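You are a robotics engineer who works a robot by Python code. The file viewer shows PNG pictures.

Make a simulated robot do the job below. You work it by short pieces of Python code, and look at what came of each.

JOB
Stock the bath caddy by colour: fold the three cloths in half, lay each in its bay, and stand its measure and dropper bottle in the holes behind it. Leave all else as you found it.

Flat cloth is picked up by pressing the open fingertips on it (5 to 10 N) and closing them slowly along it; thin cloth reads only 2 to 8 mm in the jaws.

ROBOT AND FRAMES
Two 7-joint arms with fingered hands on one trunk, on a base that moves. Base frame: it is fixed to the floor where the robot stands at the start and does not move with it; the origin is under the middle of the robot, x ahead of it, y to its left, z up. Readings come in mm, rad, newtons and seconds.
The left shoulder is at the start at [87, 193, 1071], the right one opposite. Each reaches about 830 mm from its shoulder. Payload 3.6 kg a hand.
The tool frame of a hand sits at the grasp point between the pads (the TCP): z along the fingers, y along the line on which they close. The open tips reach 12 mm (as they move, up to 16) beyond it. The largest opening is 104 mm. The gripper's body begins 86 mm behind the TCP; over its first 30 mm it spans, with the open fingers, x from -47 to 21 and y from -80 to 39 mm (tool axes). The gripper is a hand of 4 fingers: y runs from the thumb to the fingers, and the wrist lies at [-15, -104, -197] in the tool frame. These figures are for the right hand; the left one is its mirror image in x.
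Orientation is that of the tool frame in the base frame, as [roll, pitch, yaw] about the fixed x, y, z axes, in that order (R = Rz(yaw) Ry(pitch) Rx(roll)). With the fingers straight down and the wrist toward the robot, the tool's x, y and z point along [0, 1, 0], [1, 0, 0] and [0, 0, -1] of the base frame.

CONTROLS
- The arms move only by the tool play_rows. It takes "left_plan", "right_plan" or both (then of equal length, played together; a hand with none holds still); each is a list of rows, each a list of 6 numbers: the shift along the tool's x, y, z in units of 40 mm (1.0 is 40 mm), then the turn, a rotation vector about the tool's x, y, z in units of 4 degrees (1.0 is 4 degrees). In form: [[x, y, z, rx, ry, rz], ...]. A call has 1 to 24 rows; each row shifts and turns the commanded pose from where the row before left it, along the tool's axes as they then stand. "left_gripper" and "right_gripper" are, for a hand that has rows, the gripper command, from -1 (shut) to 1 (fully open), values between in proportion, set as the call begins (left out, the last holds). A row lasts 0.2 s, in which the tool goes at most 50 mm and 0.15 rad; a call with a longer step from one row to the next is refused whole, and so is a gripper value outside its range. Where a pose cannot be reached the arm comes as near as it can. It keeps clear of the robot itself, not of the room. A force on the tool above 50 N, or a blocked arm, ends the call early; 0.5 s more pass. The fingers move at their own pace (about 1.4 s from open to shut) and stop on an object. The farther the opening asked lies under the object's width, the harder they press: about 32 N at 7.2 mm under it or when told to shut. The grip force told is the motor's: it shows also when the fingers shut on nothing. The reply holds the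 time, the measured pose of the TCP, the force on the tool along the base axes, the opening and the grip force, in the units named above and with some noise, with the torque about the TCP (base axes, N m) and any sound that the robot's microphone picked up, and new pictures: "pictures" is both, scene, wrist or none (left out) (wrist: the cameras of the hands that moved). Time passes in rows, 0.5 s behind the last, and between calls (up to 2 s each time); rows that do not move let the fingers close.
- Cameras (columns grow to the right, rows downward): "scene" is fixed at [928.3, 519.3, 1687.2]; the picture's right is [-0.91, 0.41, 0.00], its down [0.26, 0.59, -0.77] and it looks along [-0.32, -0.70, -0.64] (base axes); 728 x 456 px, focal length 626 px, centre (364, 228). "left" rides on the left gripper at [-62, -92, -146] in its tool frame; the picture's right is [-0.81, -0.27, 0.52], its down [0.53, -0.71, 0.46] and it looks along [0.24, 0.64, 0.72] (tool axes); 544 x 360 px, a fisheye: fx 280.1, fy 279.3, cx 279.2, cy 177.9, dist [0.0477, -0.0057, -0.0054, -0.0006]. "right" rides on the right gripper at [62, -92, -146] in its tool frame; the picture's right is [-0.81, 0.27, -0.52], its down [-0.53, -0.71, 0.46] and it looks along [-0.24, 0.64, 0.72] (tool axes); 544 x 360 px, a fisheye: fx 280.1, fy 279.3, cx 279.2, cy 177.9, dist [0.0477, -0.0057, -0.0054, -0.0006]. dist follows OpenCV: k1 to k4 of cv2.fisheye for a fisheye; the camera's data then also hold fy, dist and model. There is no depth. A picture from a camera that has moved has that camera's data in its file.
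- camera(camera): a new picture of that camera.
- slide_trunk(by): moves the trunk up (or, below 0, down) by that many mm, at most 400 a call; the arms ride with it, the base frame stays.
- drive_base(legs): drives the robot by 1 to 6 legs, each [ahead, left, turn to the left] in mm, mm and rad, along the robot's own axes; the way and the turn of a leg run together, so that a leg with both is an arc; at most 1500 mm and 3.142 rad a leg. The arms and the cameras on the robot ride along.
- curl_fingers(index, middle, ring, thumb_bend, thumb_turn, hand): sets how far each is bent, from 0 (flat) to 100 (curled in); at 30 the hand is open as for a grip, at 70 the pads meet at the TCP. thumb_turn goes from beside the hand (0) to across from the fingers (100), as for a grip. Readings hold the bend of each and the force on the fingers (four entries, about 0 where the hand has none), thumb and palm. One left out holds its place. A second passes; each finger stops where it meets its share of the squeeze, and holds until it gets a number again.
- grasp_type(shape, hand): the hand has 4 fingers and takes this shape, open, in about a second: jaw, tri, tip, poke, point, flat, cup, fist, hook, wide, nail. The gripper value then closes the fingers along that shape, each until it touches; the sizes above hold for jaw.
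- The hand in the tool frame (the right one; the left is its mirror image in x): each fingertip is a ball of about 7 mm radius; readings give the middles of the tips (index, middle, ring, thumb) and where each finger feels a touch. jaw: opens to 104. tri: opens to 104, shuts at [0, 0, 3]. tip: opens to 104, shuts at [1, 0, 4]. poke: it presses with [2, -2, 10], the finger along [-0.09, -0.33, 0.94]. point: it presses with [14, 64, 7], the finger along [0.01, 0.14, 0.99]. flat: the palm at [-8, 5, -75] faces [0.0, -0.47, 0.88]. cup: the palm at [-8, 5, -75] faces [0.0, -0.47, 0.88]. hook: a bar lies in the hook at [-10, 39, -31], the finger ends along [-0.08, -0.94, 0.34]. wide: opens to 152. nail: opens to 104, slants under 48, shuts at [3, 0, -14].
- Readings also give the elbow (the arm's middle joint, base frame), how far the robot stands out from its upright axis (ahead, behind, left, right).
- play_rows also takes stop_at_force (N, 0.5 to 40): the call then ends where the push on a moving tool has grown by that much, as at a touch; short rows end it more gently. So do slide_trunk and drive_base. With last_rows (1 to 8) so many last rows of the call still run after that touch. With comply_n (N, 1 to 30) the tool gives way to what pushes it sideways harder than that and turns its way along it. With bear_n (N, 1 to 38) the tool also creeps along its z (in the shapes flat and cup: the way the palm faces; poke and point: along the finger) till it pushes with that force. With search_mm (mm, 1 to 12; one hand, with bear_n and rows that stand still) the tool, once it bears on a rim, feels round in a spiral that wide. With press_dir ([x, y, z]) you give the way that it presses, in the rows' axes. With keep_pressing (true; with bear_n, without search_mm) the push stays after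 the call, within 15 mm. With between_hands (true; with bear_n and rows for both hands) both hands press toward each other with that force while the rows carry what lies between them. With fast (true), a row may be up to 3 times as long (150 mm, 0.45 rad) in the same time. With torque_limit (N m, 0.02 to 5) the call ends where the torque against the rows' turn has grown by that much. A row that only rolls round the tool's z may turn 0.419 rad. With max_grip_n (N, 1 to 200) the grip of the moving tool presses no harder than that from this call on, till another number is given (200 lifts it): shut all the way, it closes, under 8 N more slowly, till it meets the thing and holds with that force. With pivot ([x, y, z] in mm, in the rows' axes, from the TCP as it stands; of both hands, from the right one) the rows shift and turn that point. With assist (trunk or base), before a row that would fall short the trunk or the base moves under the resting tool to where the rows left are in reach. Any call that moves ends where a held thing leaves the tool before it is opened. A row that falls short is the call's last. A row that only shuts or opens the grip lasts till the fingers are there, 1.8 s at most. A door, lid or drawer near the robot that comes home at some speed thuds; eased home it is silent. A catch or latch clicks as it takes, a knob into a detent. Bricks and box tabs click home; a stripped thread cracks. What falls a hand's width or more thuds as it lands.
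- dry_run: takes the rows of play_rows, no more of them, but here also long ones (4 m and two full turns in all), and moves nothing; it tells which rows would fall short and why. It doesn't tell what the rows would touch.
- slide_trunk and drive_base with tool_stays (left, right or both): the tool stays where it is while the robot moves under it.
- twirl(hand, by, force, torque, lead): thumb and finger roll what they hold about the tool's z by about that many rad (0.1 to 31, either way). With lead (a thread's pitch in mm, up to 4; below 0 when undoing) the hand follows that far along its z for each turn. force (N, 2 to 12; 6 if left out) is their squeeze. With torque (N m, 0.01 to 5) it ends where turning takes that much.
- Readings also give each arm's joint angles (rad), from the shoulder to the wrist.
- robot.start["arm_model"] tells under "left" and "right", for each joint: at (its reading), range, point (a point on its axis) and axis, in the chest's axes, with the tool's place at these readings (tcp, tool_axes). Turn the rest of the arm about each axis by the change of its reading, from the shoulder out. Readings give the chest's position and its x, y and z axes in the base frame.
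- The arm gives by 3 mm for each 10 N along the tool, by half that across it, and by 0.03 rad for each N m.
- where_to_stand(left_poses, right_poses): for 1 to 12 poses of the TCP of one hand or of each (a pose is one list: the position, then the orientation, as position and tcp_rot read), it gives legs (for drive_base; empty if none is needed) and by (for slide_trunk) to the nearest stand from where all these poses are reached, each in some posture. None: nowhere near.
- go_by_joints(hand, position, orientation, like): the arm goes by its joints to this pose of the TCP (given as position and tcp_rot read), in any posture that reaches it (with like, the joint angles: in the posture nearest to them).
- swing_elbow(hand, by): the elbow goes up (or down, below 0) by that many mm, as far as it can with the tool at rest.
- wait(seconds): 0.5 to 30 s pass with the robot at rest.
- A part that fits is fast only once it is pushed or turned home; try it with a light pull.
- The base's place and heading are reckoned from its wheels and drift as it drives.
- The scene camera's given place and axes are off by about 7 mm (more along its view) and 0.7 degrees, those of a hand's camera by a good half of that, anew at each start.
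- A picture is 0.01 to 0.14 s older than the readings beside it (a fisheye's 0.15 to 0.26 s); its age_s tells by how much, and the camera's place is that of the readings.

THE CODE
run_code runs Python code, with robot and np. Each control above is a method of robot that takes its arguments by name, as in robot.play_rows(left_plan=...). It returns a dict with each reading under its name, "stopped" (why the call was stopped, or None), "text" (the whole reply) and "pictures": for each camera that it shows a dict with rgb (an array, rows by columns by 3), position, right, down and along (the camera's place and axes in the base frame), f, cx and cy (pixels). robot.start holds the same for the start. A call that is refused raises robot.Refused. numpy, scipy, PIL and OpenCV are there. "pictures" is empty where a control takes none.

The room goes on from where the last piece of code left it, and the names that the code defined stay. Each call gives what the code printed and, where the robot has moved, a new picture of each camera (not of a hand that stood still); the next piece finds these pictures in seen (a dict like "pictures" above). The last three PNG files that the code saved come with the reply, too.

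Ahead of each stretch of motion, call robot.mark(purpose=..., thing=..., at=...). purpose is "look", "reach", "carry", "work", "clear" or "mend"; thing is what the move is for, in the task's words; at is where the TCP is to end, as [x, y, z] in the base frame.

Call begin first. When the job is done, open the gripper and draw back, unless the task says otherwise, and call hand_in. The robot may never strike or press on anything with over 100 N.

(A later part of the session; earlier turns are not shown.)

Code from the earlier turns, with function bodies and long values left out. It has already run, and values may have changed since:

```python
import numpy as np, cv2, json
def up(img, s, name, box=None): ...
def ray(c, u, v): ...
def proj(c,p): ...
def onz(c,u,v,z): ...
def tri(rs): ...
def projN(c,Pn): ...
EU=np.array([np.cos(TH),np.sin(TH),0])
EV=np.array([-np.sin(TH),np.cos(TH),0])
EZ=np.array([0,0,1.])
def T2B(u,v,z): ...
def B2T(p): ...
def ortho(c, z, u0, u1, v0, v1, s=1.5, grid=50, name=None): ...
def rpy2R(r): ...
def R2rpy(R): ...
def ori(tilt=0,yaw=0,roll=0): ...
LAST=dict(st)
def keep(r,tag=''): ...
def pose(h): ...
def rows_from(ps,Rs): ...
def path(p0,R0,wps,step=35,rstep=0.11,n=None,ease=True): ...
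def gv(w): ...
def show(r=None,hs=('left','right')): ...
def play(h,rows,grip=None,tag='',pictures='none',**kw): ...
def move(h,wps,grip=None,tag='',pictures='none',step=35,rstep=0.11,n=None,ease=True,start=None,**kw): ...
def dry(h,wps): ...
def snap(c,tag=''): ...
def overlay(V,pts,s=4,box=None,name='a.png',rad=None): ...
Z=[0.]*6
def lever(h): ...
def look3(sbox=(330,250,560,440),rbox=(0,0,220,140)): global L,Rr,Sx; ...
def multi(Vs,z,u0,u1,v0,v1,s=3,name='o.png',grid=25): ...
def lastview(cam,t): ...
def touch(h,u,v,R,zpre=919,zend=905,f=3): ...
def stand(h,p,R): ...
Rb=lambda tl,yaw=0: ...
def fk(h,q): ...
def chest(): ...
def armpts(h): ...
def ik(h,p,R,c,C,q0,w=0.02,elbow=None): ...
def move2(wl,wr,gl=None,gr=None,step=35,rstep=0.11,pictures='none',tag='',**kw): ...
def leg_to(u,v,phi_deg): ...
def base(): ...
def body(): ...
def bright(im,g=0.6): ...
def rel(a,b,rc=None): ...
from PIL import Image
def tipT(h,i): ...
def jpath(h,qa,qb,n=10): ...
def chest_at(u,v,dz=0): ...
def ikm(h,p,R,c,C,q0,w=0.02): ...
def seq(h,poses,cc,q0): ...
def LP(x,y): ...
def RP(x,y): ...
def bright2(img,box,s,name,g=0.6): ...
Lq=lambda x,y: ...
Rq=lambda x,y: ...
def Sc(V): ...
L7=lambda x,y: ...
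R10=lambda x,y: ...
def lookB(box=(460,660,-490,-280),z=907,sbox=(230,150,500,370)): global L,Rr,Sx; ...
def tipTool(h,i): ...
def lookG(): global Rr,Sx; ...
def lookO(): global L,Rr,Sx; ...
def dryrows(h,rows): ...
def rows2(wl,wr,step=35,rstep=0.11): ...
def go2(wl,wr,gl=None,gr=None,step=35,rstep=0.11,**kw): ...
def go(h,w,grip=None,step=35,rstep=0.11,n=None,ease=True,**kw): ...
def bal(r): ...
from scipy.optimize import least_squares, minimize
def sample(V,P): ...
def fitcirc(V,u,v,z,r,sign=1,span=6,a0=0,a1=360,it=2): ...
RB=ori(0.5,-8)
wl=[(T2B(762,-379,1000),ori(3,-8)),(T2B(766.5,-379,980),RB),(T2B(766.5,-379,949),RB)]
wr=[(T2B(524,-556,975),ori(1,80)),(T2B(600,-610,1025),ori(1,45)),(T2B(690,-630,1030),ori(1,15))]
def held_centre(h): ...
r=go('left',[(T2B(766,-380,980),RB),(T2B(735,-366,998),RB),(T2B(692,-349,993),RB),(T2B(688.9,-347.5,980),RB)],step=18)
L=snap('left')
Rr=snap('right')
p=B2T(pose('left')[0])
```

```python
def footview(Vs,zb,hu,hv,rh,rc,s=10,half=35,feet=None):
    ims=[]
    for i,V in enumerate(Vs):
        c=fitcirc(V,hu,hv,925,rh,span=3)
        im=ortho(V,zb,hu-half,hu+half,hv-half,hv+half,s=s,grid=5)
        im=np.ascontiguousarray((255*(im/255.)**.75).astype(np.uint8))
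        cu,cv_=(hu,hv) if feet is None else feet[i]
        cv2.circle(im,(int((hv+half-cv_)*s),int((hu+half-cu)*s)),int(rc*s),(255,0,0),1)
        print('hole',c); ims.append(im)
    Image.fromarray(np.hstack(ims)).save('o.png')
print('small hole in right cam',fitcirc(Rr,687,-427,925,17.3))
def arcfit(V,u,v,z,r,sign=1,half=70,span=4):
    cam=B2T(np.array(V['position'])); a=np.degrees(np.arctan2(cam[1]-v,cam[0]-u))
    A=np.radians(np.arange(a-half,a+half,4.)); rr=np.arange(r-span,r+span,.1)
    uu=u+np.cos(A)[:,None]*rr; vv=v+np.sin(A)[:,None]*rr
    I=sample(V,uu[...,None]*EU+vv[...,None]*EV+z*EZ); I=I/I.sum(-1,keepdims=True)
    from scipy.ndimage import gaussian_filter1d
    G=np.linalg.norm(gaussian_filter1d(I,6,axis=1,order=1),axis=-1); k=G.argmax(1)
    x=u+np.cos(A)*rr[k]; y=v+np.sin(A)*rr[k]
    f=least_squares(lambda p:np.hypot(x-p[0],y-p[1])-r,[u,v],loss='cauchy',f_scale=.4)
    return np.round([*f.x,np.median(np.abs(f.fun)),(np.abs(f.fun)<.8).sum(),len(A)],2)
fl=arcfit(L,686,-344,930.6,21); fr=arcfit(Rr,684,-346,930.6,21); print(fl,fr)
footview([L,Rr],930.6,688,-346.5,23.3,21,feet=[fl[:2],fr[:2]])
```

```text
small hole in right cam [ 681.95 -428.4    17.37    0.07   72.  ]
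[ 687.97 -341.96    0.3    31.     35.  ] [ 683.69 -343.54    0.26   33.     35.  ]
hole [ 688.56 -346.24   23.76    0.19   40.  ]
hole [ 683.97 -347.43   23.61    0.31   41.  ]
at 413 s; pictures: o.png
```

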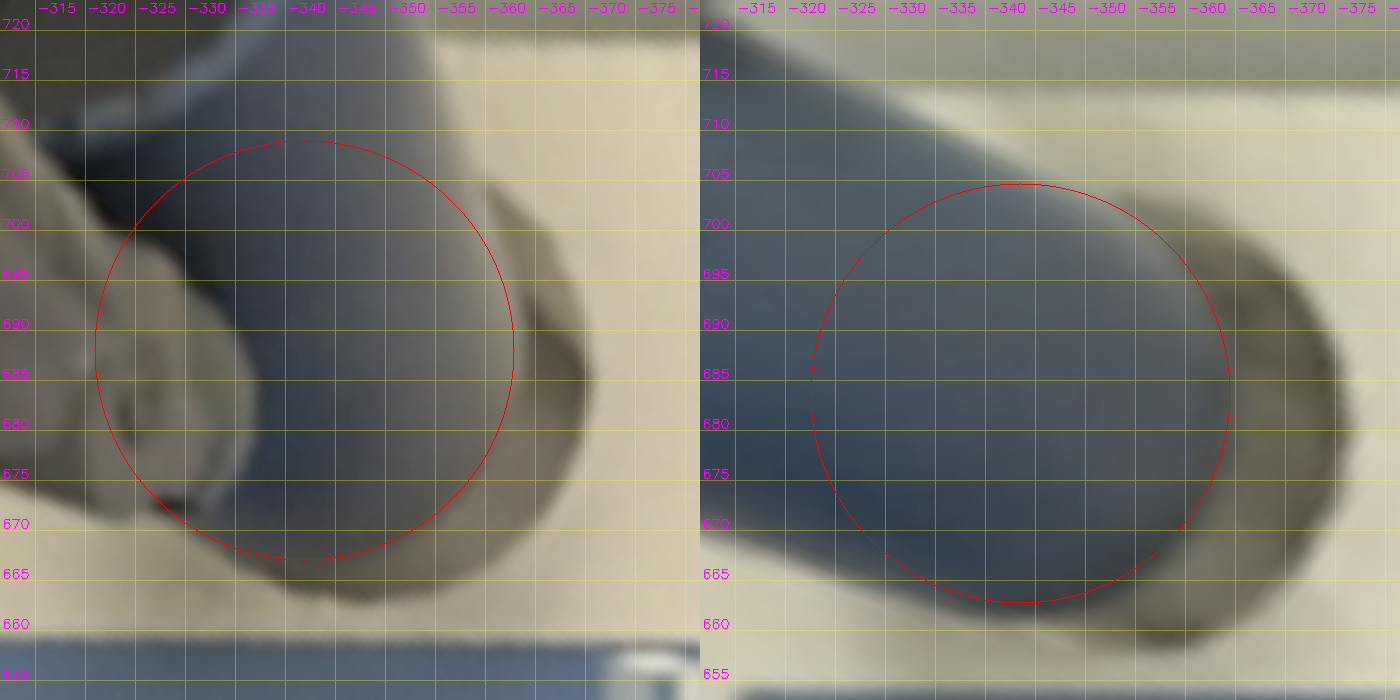

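```python
def rel(h,ds):
    p,R=pose(h); return [list(R.T@T2B(*d)/40)+[0,0,0] for d in ds]
def seat(h,du,dv,depth=30,f=3):
    rows=rel(h,[(du*.7,dv*.7,-1),(du*.3,dv*.3,-2)]+[(0,0,-(depth-3)/6)]*6)
    r=play(h,rows,stop_at_force=f); show(r,[h]); return r
r=seat('left',0.5,-3.8)
print(LAST['left_fingertips'])
L=snap('left'); Rr=snap('right'); up(L['rgb'],6,'a.png',(190,150,390,330)); up(Rr['rgb'],8,'b.png',(0,0,160,120))
```

```text
STOPPED: stopped in row 8 (left hand): the force on the tool changed by as much as was asked; the commanded pose now lies on the row's line, as far along as the tool got
left T [ 687.8  -350.61  954.  ] z [   1.    0. -100.] y [ 99. -14.   1.] F [-0.14 -0.48  1.2 ] w 34.5 gf 12.2 ff [3.5, 6.3, 0.0, 0.0, 10.1, 0.0]
[[-9.5, 21.6, 3.9], [10.3, 24.6, 4.1], [25.5, -4.4, -66.5], [-1.0, -26.5, 3.4]]
at 416 s; pictures: scene, left, a.png, b.png
```

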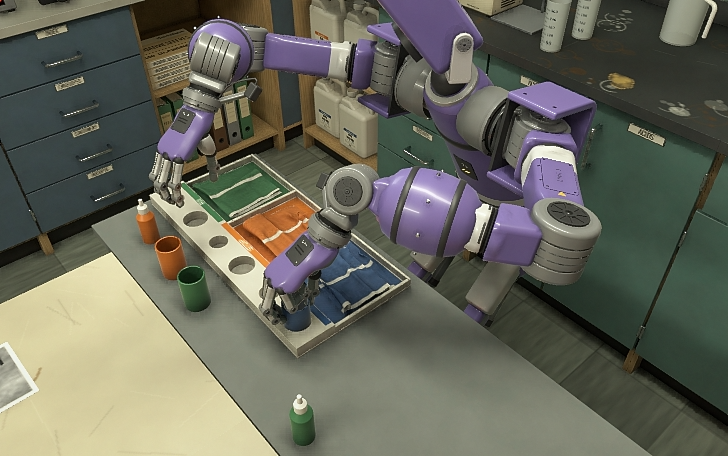

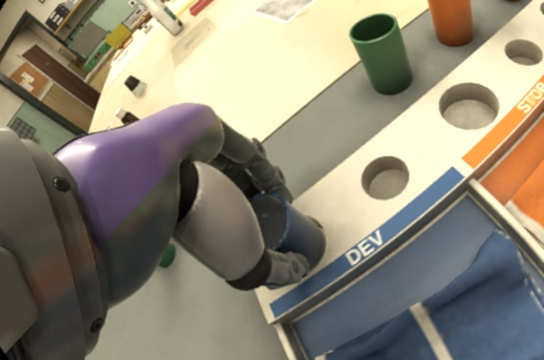

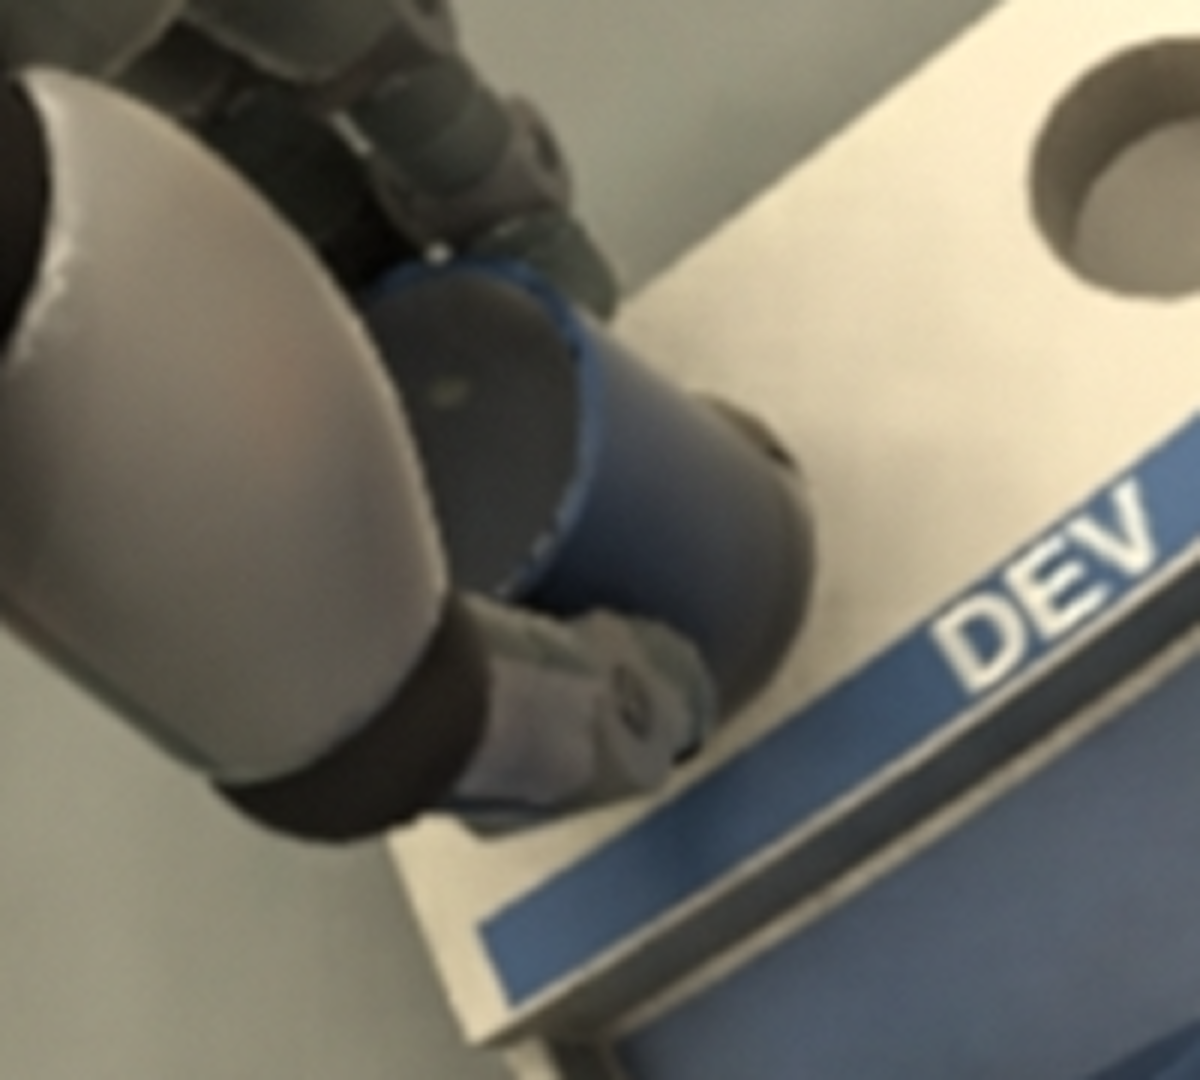

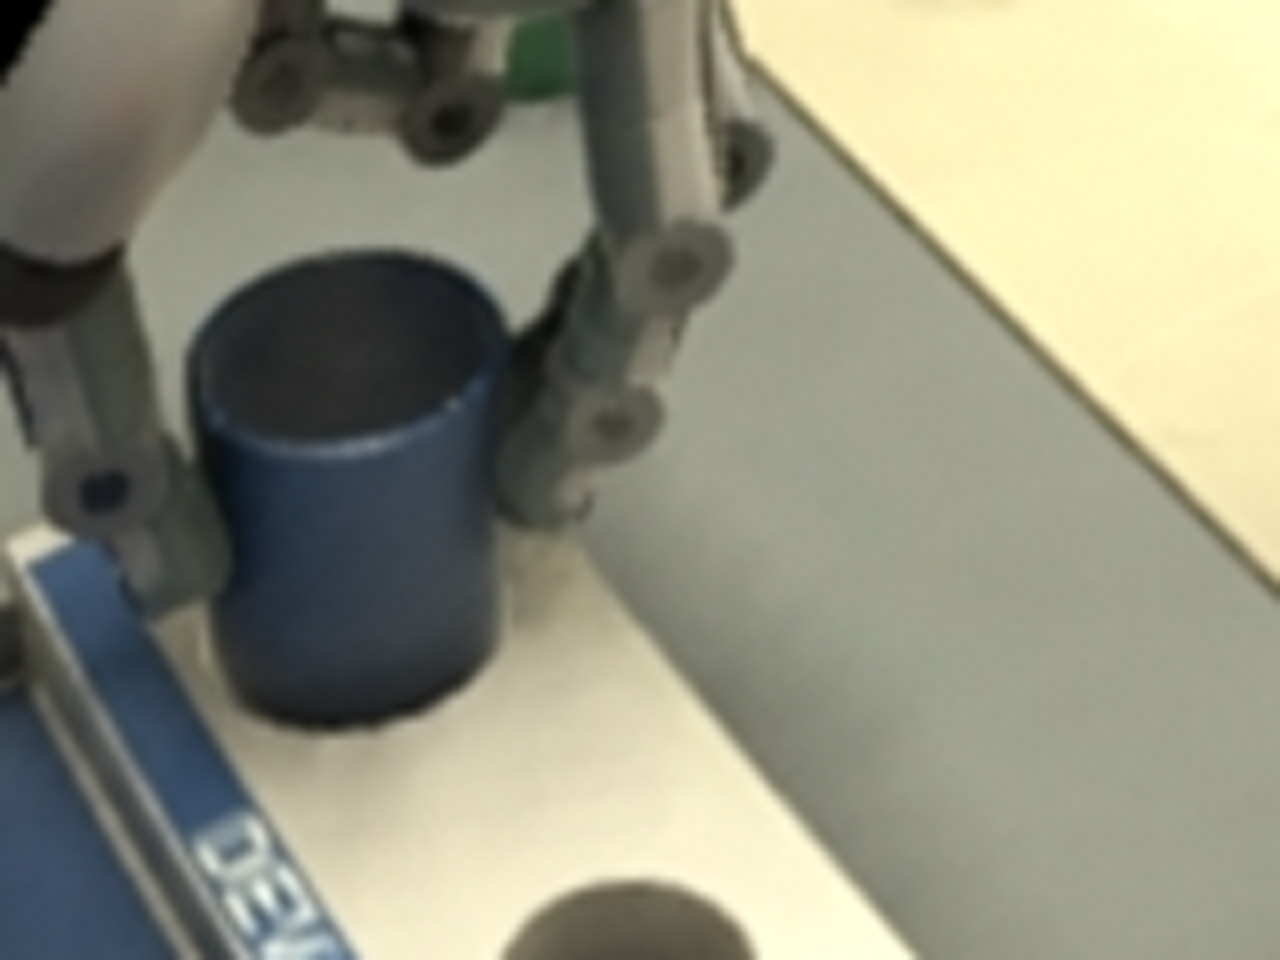

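```python
R391=lastview('right',391); R396=lastview('right',396); L391=lastview('left',391); R409=lastview('right',409)
R339=lastview('right',339)
def tipat(V,z=995): pass
up(R391['rgb'],10,'a.png',(370,10,470,130))
up(L391['rgb'],10,'b.png',(120,280,240,350))
im=np.hstack([ortho(V,901,730,850,80,200,s=5,grid=25) for V in (R391,R396,R339)]); 
im2=np.hstack([ortho(V,901,730,850,-250,-130,s=5,grid=25) for V in (R391,L391,R409)])
Image.fromarray(np.vstack([im,im2])).save('o.png')
```

```text
at 416 s; pictures: a.png, b.png, o.png
```

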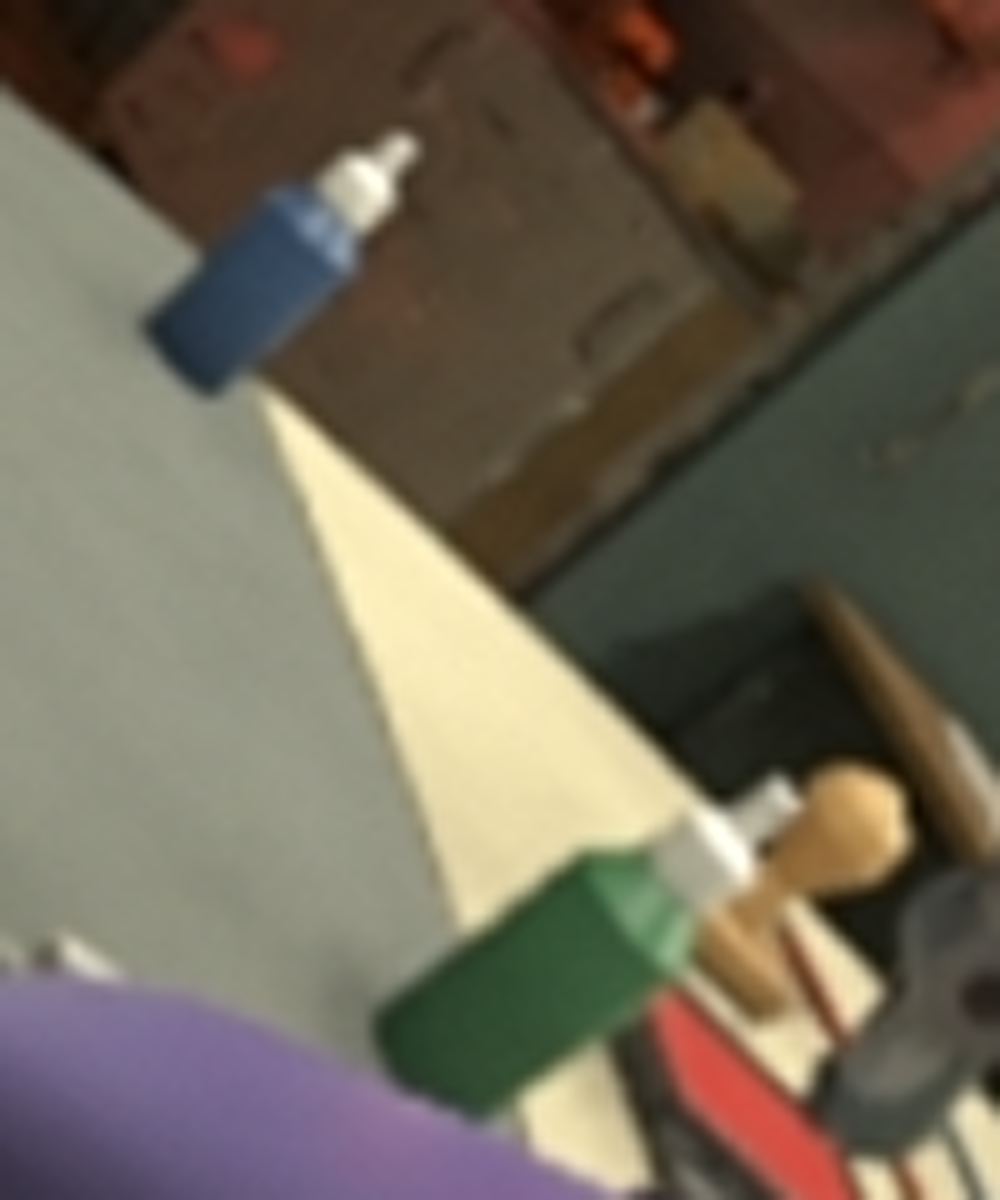

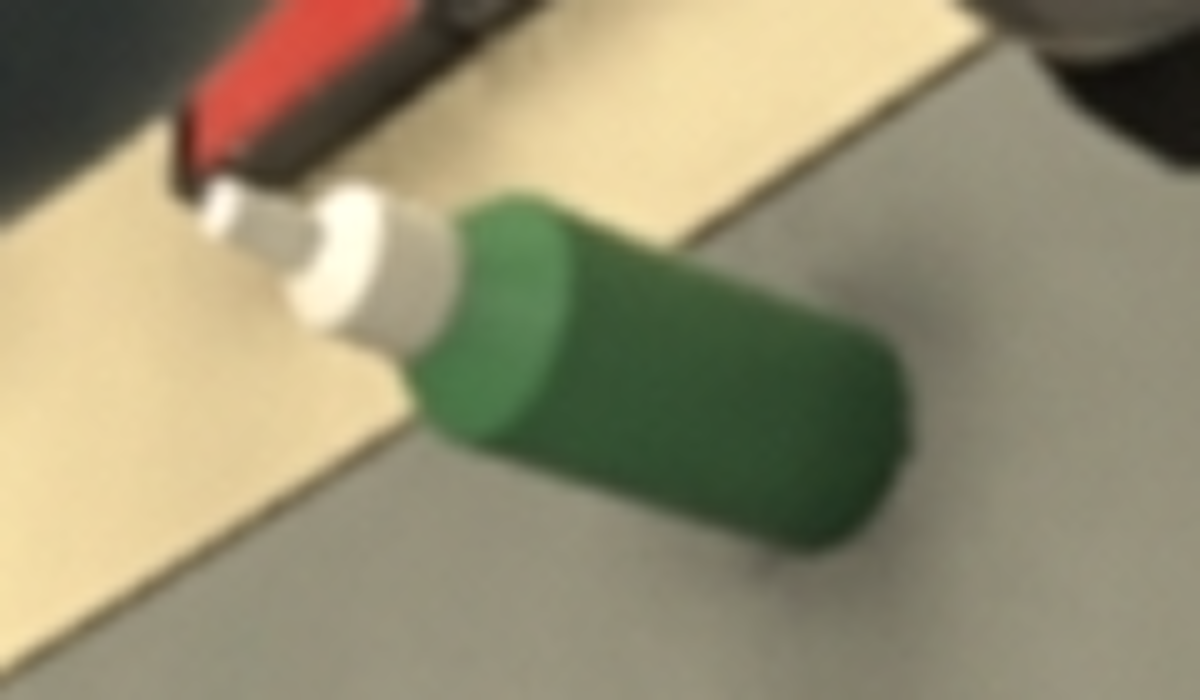

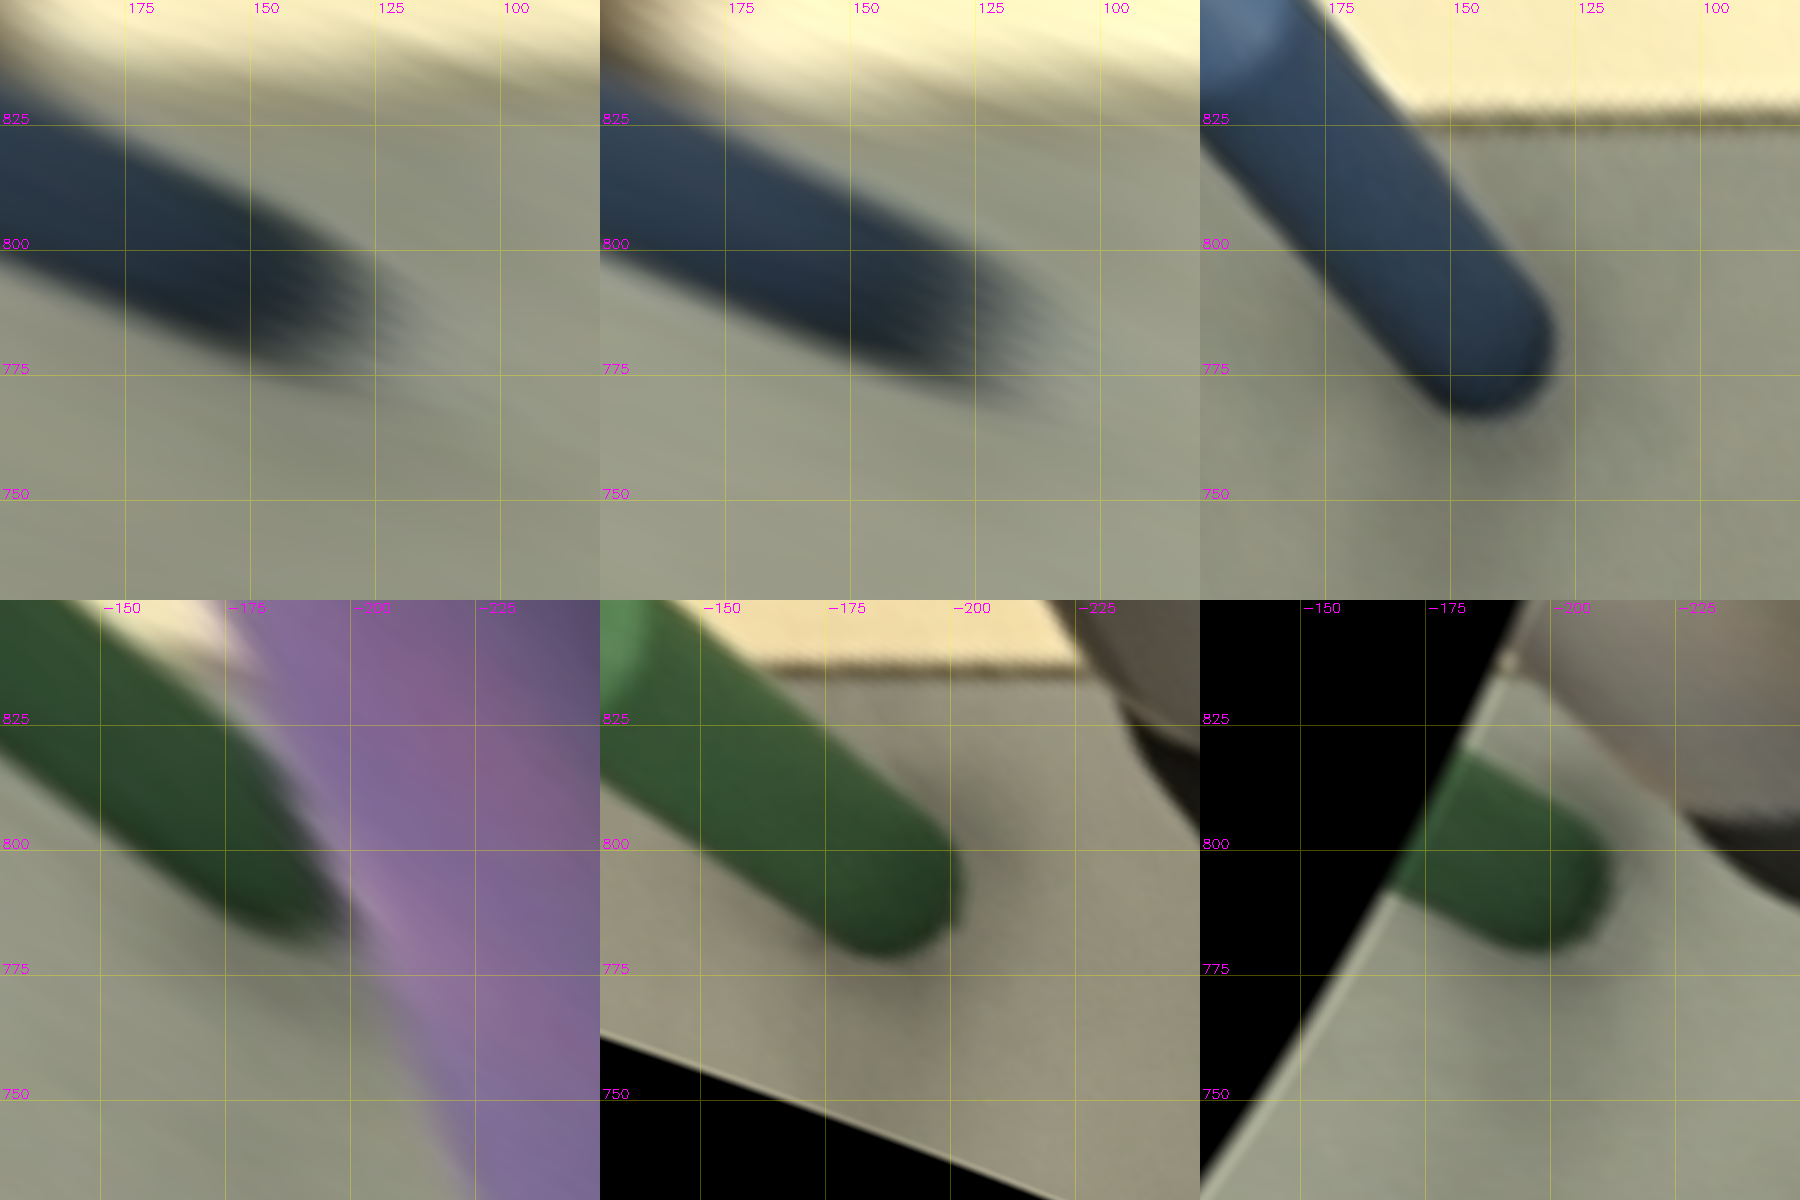

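```python
def zonaxis(V,px,py,u,v):
    o,d=ray(V,px,py); a=T2B(u,v,0)
    p,e=tri([(o,d),(a,EZ)]); return round(p[2],1),e
for nm,(x,y) in dict(tip=(220,208),captop=(338,255),shoulder=(492,315)).items(): print(nm,zonaxis(L391,120+x/10,280+y/10,793.5,-188))
cc=chest()
for t,y in ((10,40),(15,35),(15,45),(20,35)):
    print(t,y); seq('left',[('via',T2B(720,-100,1040),ori(t,20)),('hover',T2B(785,138,1020),ori(t,y)),('bbot',T2B(791,143,945),ori(t,y))],cc,LAST['left_joint angles'])
    print(dry('left',[(T2B(688,-350,1000),RB),(T2B(720,-100,1040),ori(t,20)),(T2B(785,138,1020),ori(t,y)),(T2B(791,143,945),ori(t,y))])[:150])
```

```text
tip (np.float64(995.1), [0.1, 0.1])
captop (np.float64(978.9), [0.0, 0.0])
shoulder (np.float64(956.5), [0.0, 0.0])
10 40
via        [2.46, 1.13, -1.49, 1.61, 1.11, -1.34, 0.83] err 0.0 el [ 336.  -26. 1117.] min margin 0.51 j1
hover      [2.35, 0.7, -0.99, 0.2, 0.77, -0.99, 0.17] err 6.2 el [ 431. -114. 1132.] min margin 0.16 j4
bbot       [2.17, 0.69, -0.61, 0.2, 0.5, -0.89, 0.16] err 5.1 el [ 435. -110. 1094.] min margin 0.16 j4
left hand would fall short: row 3, 4 (row 3: the arm is stretched; short by 16.0 mm and 0.017 rad; no clear posture reaches the last pose from here; i
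15 35
via        [2.44, 1.17, -1.49, 1.7, 1.02, -1.29, 0.89] err 0.0 el [ 325.  -19. 1111.] min margin 0.53 j1
hover      [2.36, 0.81, -1.35, 0.37, 1.14, -0.92, 0.18] err 0.0 el [ 413.  -88. 1120.] min margin 0.33 j4
bbot       [2.19, 0.85, -1.31, 0.43, 1.14, -0.8, 0.24] err 0.0 el [ 410.  -79. 1081.] min margin 0.39 j4
every row is in reach
left fingertips at the last pose, as now bent (base frame): [[736.0, 375.0, 947.0], [723.0, 389.0, 947.0], [683.0, 362.0, 1008.0
15 45
via        [2.44, 1.17, -1.49, 1.7, 1.02, -1.29, 0.89] err 0.0 el [ 325.  -19. 1111.] min margin 0.53 j1
hover      [2.37, 0.78, -1.45, 0.4, 1.02, -0.97, 0.46] err 0.0 el [ 419.  -95. 1122.] min margin 0.36 j4
bbot       [2.21, 0.82, -1.44, 0.45, 1.01, -0.85, 0.55] err 0.0 el [ 417.  -86. 1084.] min margin 0.42 j4
every row is in reach
left fingertips at the last pose, as now bent (base frame): [[734.0, 379.0, 947.0], [719.0, 390.0, 947.0], [684.0, 357.0, 1008.0
20 35
via        [2.41, 1.21, -1.49, 1.78, 0.93, -1.24, 0.96] err 0.0 el [ 315.  -13. 1105.] min margin 0.55 j1
hover      [2.33, 0.97, -1.45, 0.69, 1.08, -0.87, 0.41] err 0.0 el [ 380.  -54. 1106.] min margin 0.63 j1
bbot       [2.18, 0.98, -1.46, 0.69, 1.08, -0.72, 0.49] err 0.0 el [ 380.  -51. 1075.] min margin 0.66 j4
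every row is in reach
left fingertips at the last pose, as now bent (base frame): [[736.0, 375.0, 949.0], [723.0, 389.0, 950.0], [680.0, 358.0, 1006.0
at 416 s; pictures: scene
```

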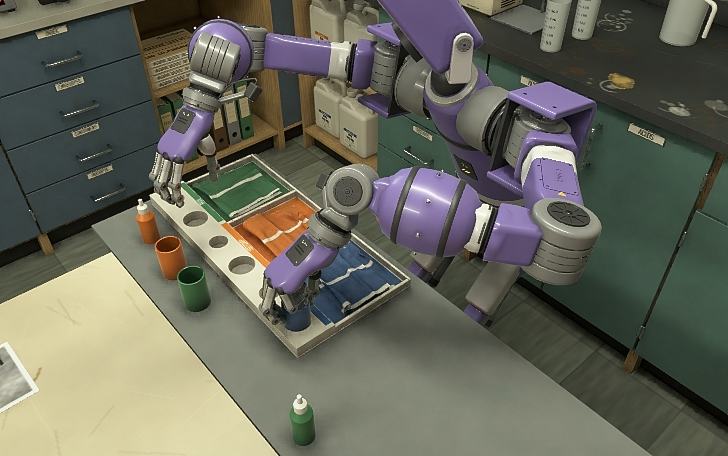

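```python
print('green cup, right cam',fitcirc(Rr,775,-509,968,19.5,span=3),'hole',fitcirc(Rr,682,-595,925,17.3))
robot.mark(purpose='clear',thing='blue measure',at=list(T2B(688,-349,1000)))
p=B2T(pose('left')[0])
r=play('left',[Z],grip=gv(62),max_grip_n=200)
robot.mark(purpose='reach',thing='green measure',at=list(T2B(777,-508.5,949)))
r=keep(robot.grasp_type(shape='tri',hand='right'))
RG=ori(0.5,10); RBB=ori(17,38)
wl=[(T2B(p[0],p[1]+1,1000),RB),(T2B(705,-200,1045),ori(8,10)),(T2B(740,20,1040),ori(15,30)),(T2B(772,128,1022),RBB)]
wr=[(T2B(735,-560,1025),ori(1,13)),(T2B(773,-512,1005),RG),(T2B(777,-508.5,982),RG),(T2B(777,-508.5,949),RG)]
r=go2(wl,wr,gl=gv(56),gr=gv(66),step=36,rstep=.12)
show(r); print(LAST['right_fingertips'])
L=snap('left'); Rr=snap('right'); Sx=snap('scene'); up(L['rgb'],2.5,'a.png'); up(Rr['rgb'],2.5,'b.png')
print(fitcirc(Rr,777,-508.5,968,19.5,span=3), fitcirc(Rr,683,-514,925,23.3))
multi([L],901,740,840,95,195,s=7,grid=10)
```

```text
green cup, right cam [ 774.6  -510.46   19.88    0.26   64.  ] hole [ 680.45 -595.64   17.5     0.02   72.  ]
left T [ 769.98  129.84 1021.  ] z [ 23.  18. -96.] y [75. 59. 29.] F [-0.6  -0.97  0.1 ] w 55.3 gf 0.1 ff [0.1, 0.1, 0.0, 0.0, 0.1, 0.1]
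right T [ 777.22 -506.03  948.5 ] z [   1.   -0. -100.] y [98. 17.  1.] F [ 0.02 -0.63 -0.3 ] w 67.0 gf 0.1 ff [0.1, 0.0, 0.1, 0.0, 0.1, 0.1]
[[7.9, 40.0, 4.3], [-8.6, 39.7, 4.5], [-25.1, -7.0, -55.4], [-0.5, -40.7, 2.7]]
[ 774.48 -509.55   20.24    0.41   31.  ] [ 680.26 -515.18   23.67    0.03   29.  ]
at 422 s; pictures: scene, right, left, a.png, b.png, o.png
```

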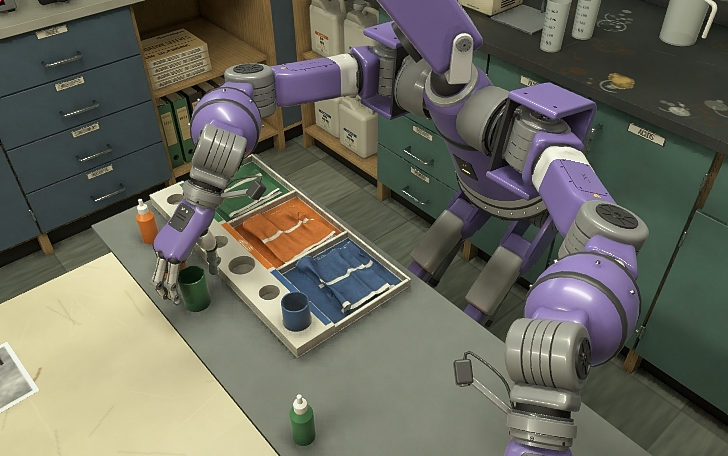

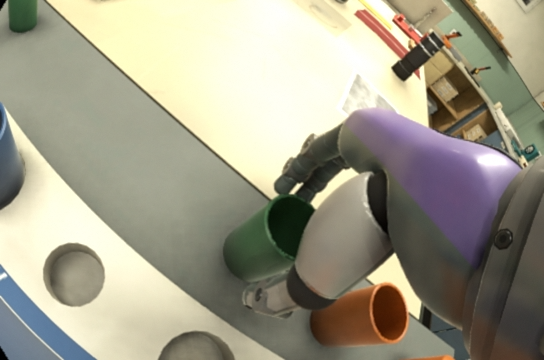

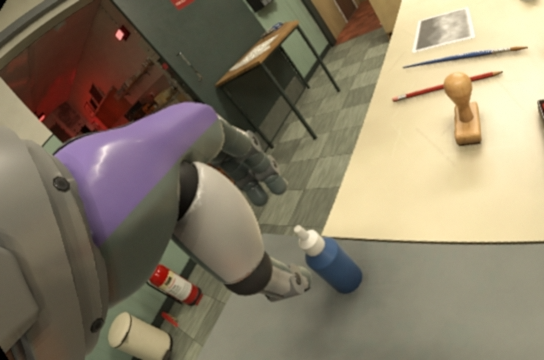

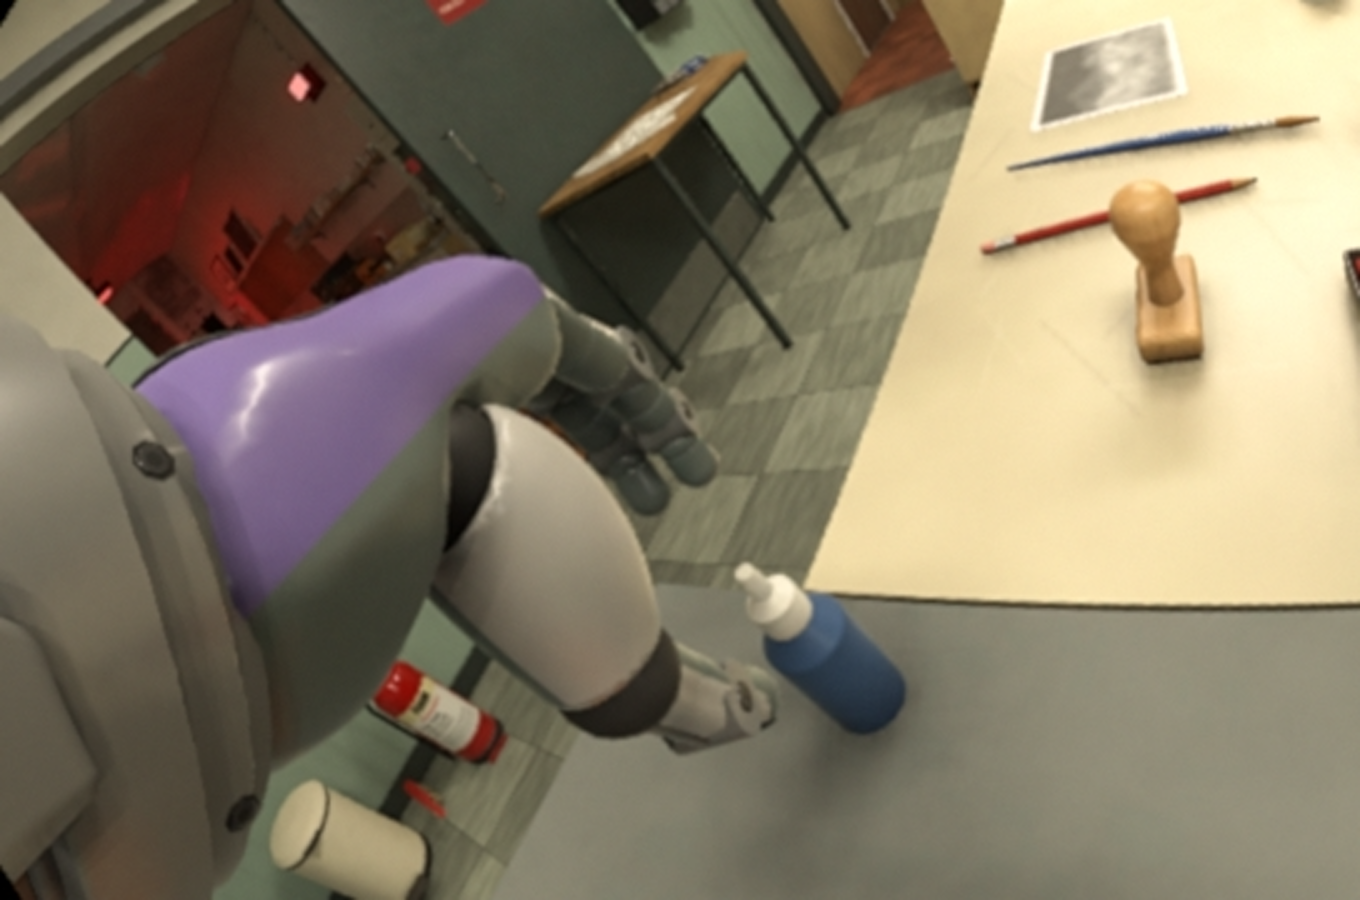

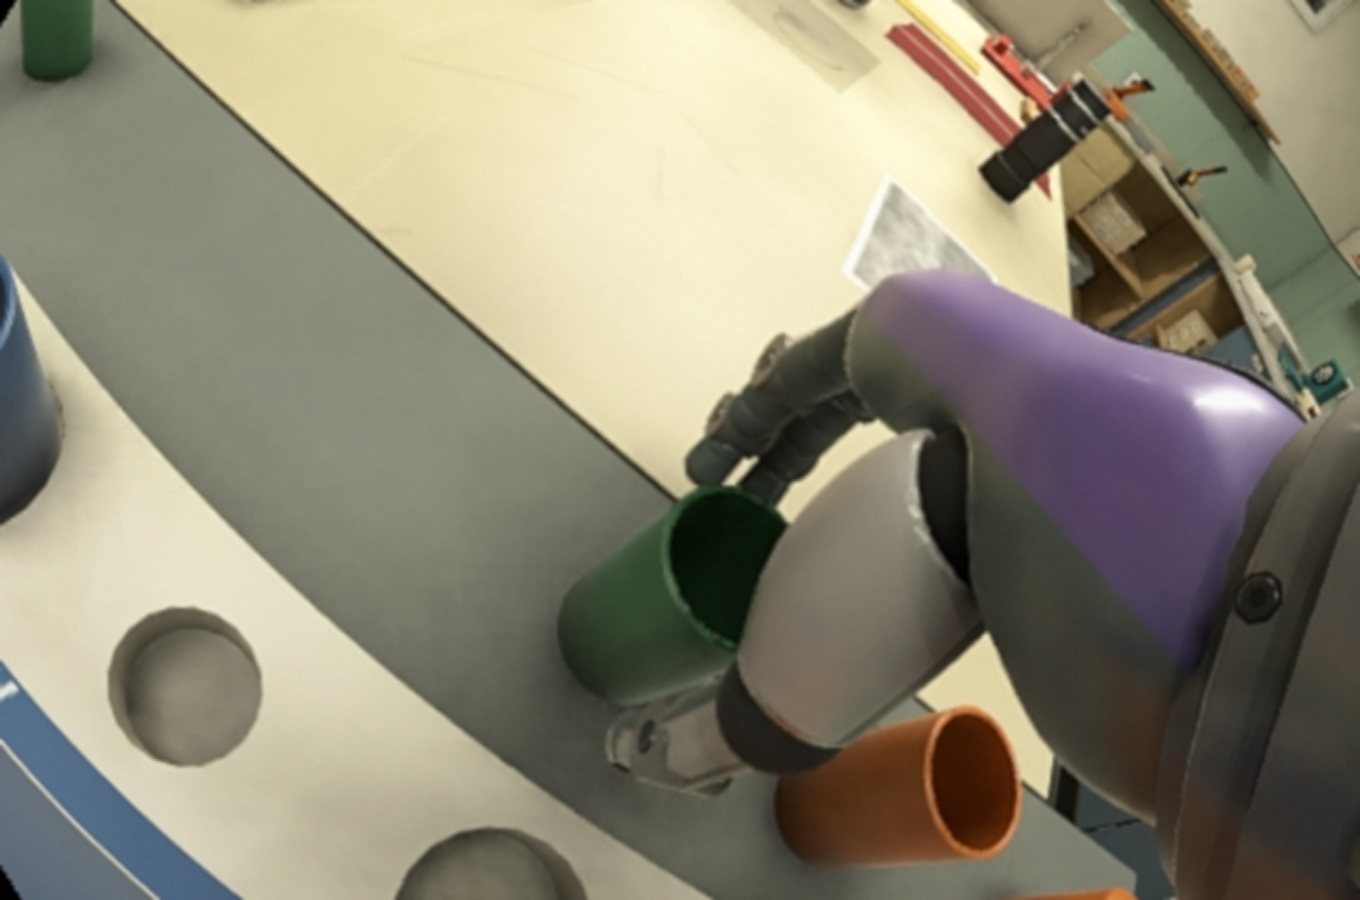

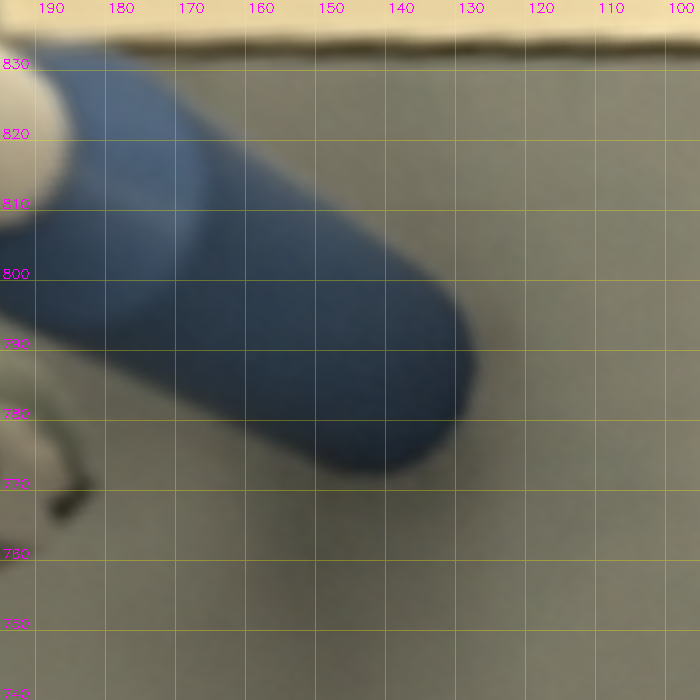

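```python
print(proj(Rr,T2B(*tipT('right',0)))*2.5, proj(Rr,T2B(*tipT('right',3)))*2.5, proj(L,T2B(*tipT('left',0)))*2.5)
r=play('right',rel('right',[(-1,-2.5,0.5)])+[Z]*2,grip=-1,max_grip_n=14)
show(r,['right']); print(LAST['right_fingertips'],held_centre('right'))
Rr=snap('right'); up(Rr['rgb'],6,'b.png',(170,150,370,330))
print(fitcirc(Rr,775,-509,968,19.5,span=3), arcfit(Rr,775,-509,901,21), fitcirc(Rr,682,-428,925,17.3))
```

```text
[703.06 454.43] [642.23 718.99] [697.29 470.42]
right T [ 776.41 -511.22  949.1 ] z [   1.   -0. -100.] y [98. 17.  1.] F [ 0.35 -0.21  0.2 ] w 45.9 gf 0.0 ff [0.0, 0.3, 0.0, 0.0, 0.0, 0.0]
[[8.6, 30.2, 4.6], [-9.2, 27.2, 3.8], [-25.1, -7.0, -55.4], [0.0, -31.8, 3.3]] (array([ 4.68, -0.85]), np.float64(31.299166259997293))
[ 773.3  -509.09   20.02    0.16   46.  ] [ 774.98 -509.58    0.17   32.     35.  ] [ 681.38 -427.5    17.76    0.03   72.  ]
at 423 s; pictures: scene, right, b.png
```

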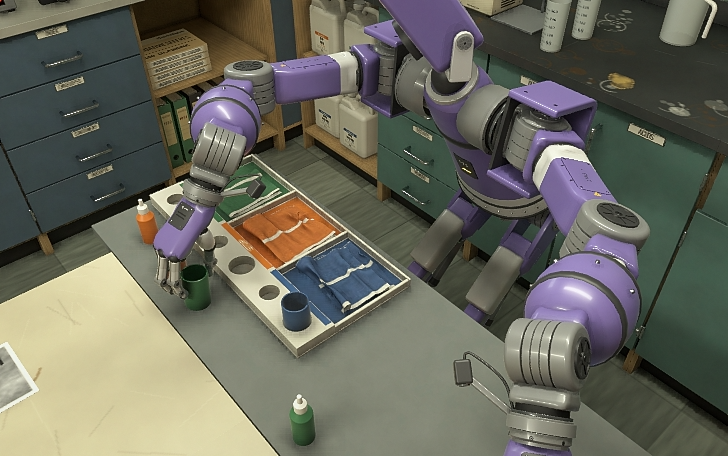

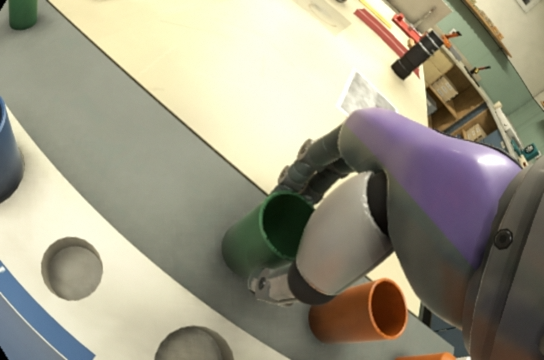

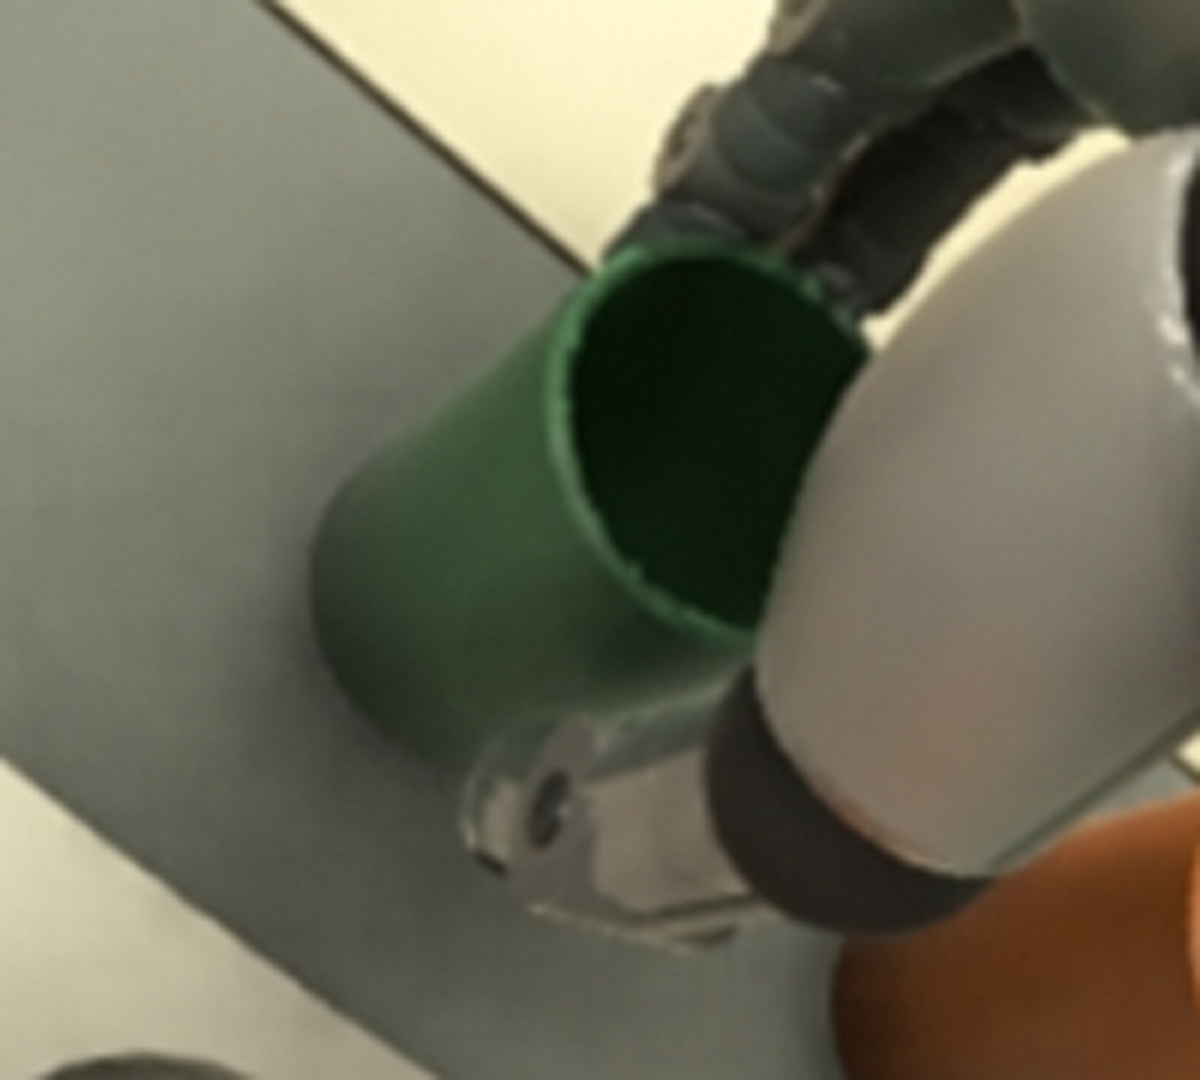

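```python
r=play('right',[Z]*3,grip=-1,max_grip_n=14)
show(r,['right']); print(LAST['right_fingertips'],held_centre('right'))
Rr=snap('right'); up(Rr['rgb'],6,'b.png',(170,150,370,330))
print(fitcirc(Rr,775,-509,968,19.5,span=3), arcfit(Rr,775,-509,901,21), fitcirc(Rr,682,-428,925,17.3))
```

```text
right T [ 776.38 -511.31  949.  ] z [   1.   -0. -100.] y [98. 17.  1.] F [-0.18 -0.26 -1.3 ] w 34.4 gf 13.7 ff [7.1, 6.0, 0.0, 0.0, 13.2, 0.0]
[[8.4, 23.3, 3.4], [-9.0, 23.4, 3.9], [-24.5, -6.7, -63.3], [-0.1, -28.4, 2.9]] (array([-0.44, -1.79]), np.float64(26.607613946141544))
[ 774.74 -505.33   19.47    0.63   33.  ] [ 773.53 -510.75    0.24   32.     35.  ] [ 681.27 -427.65   17.74    0.01   72.  ]
at 424 s; pictures: scene, right, b.png
```

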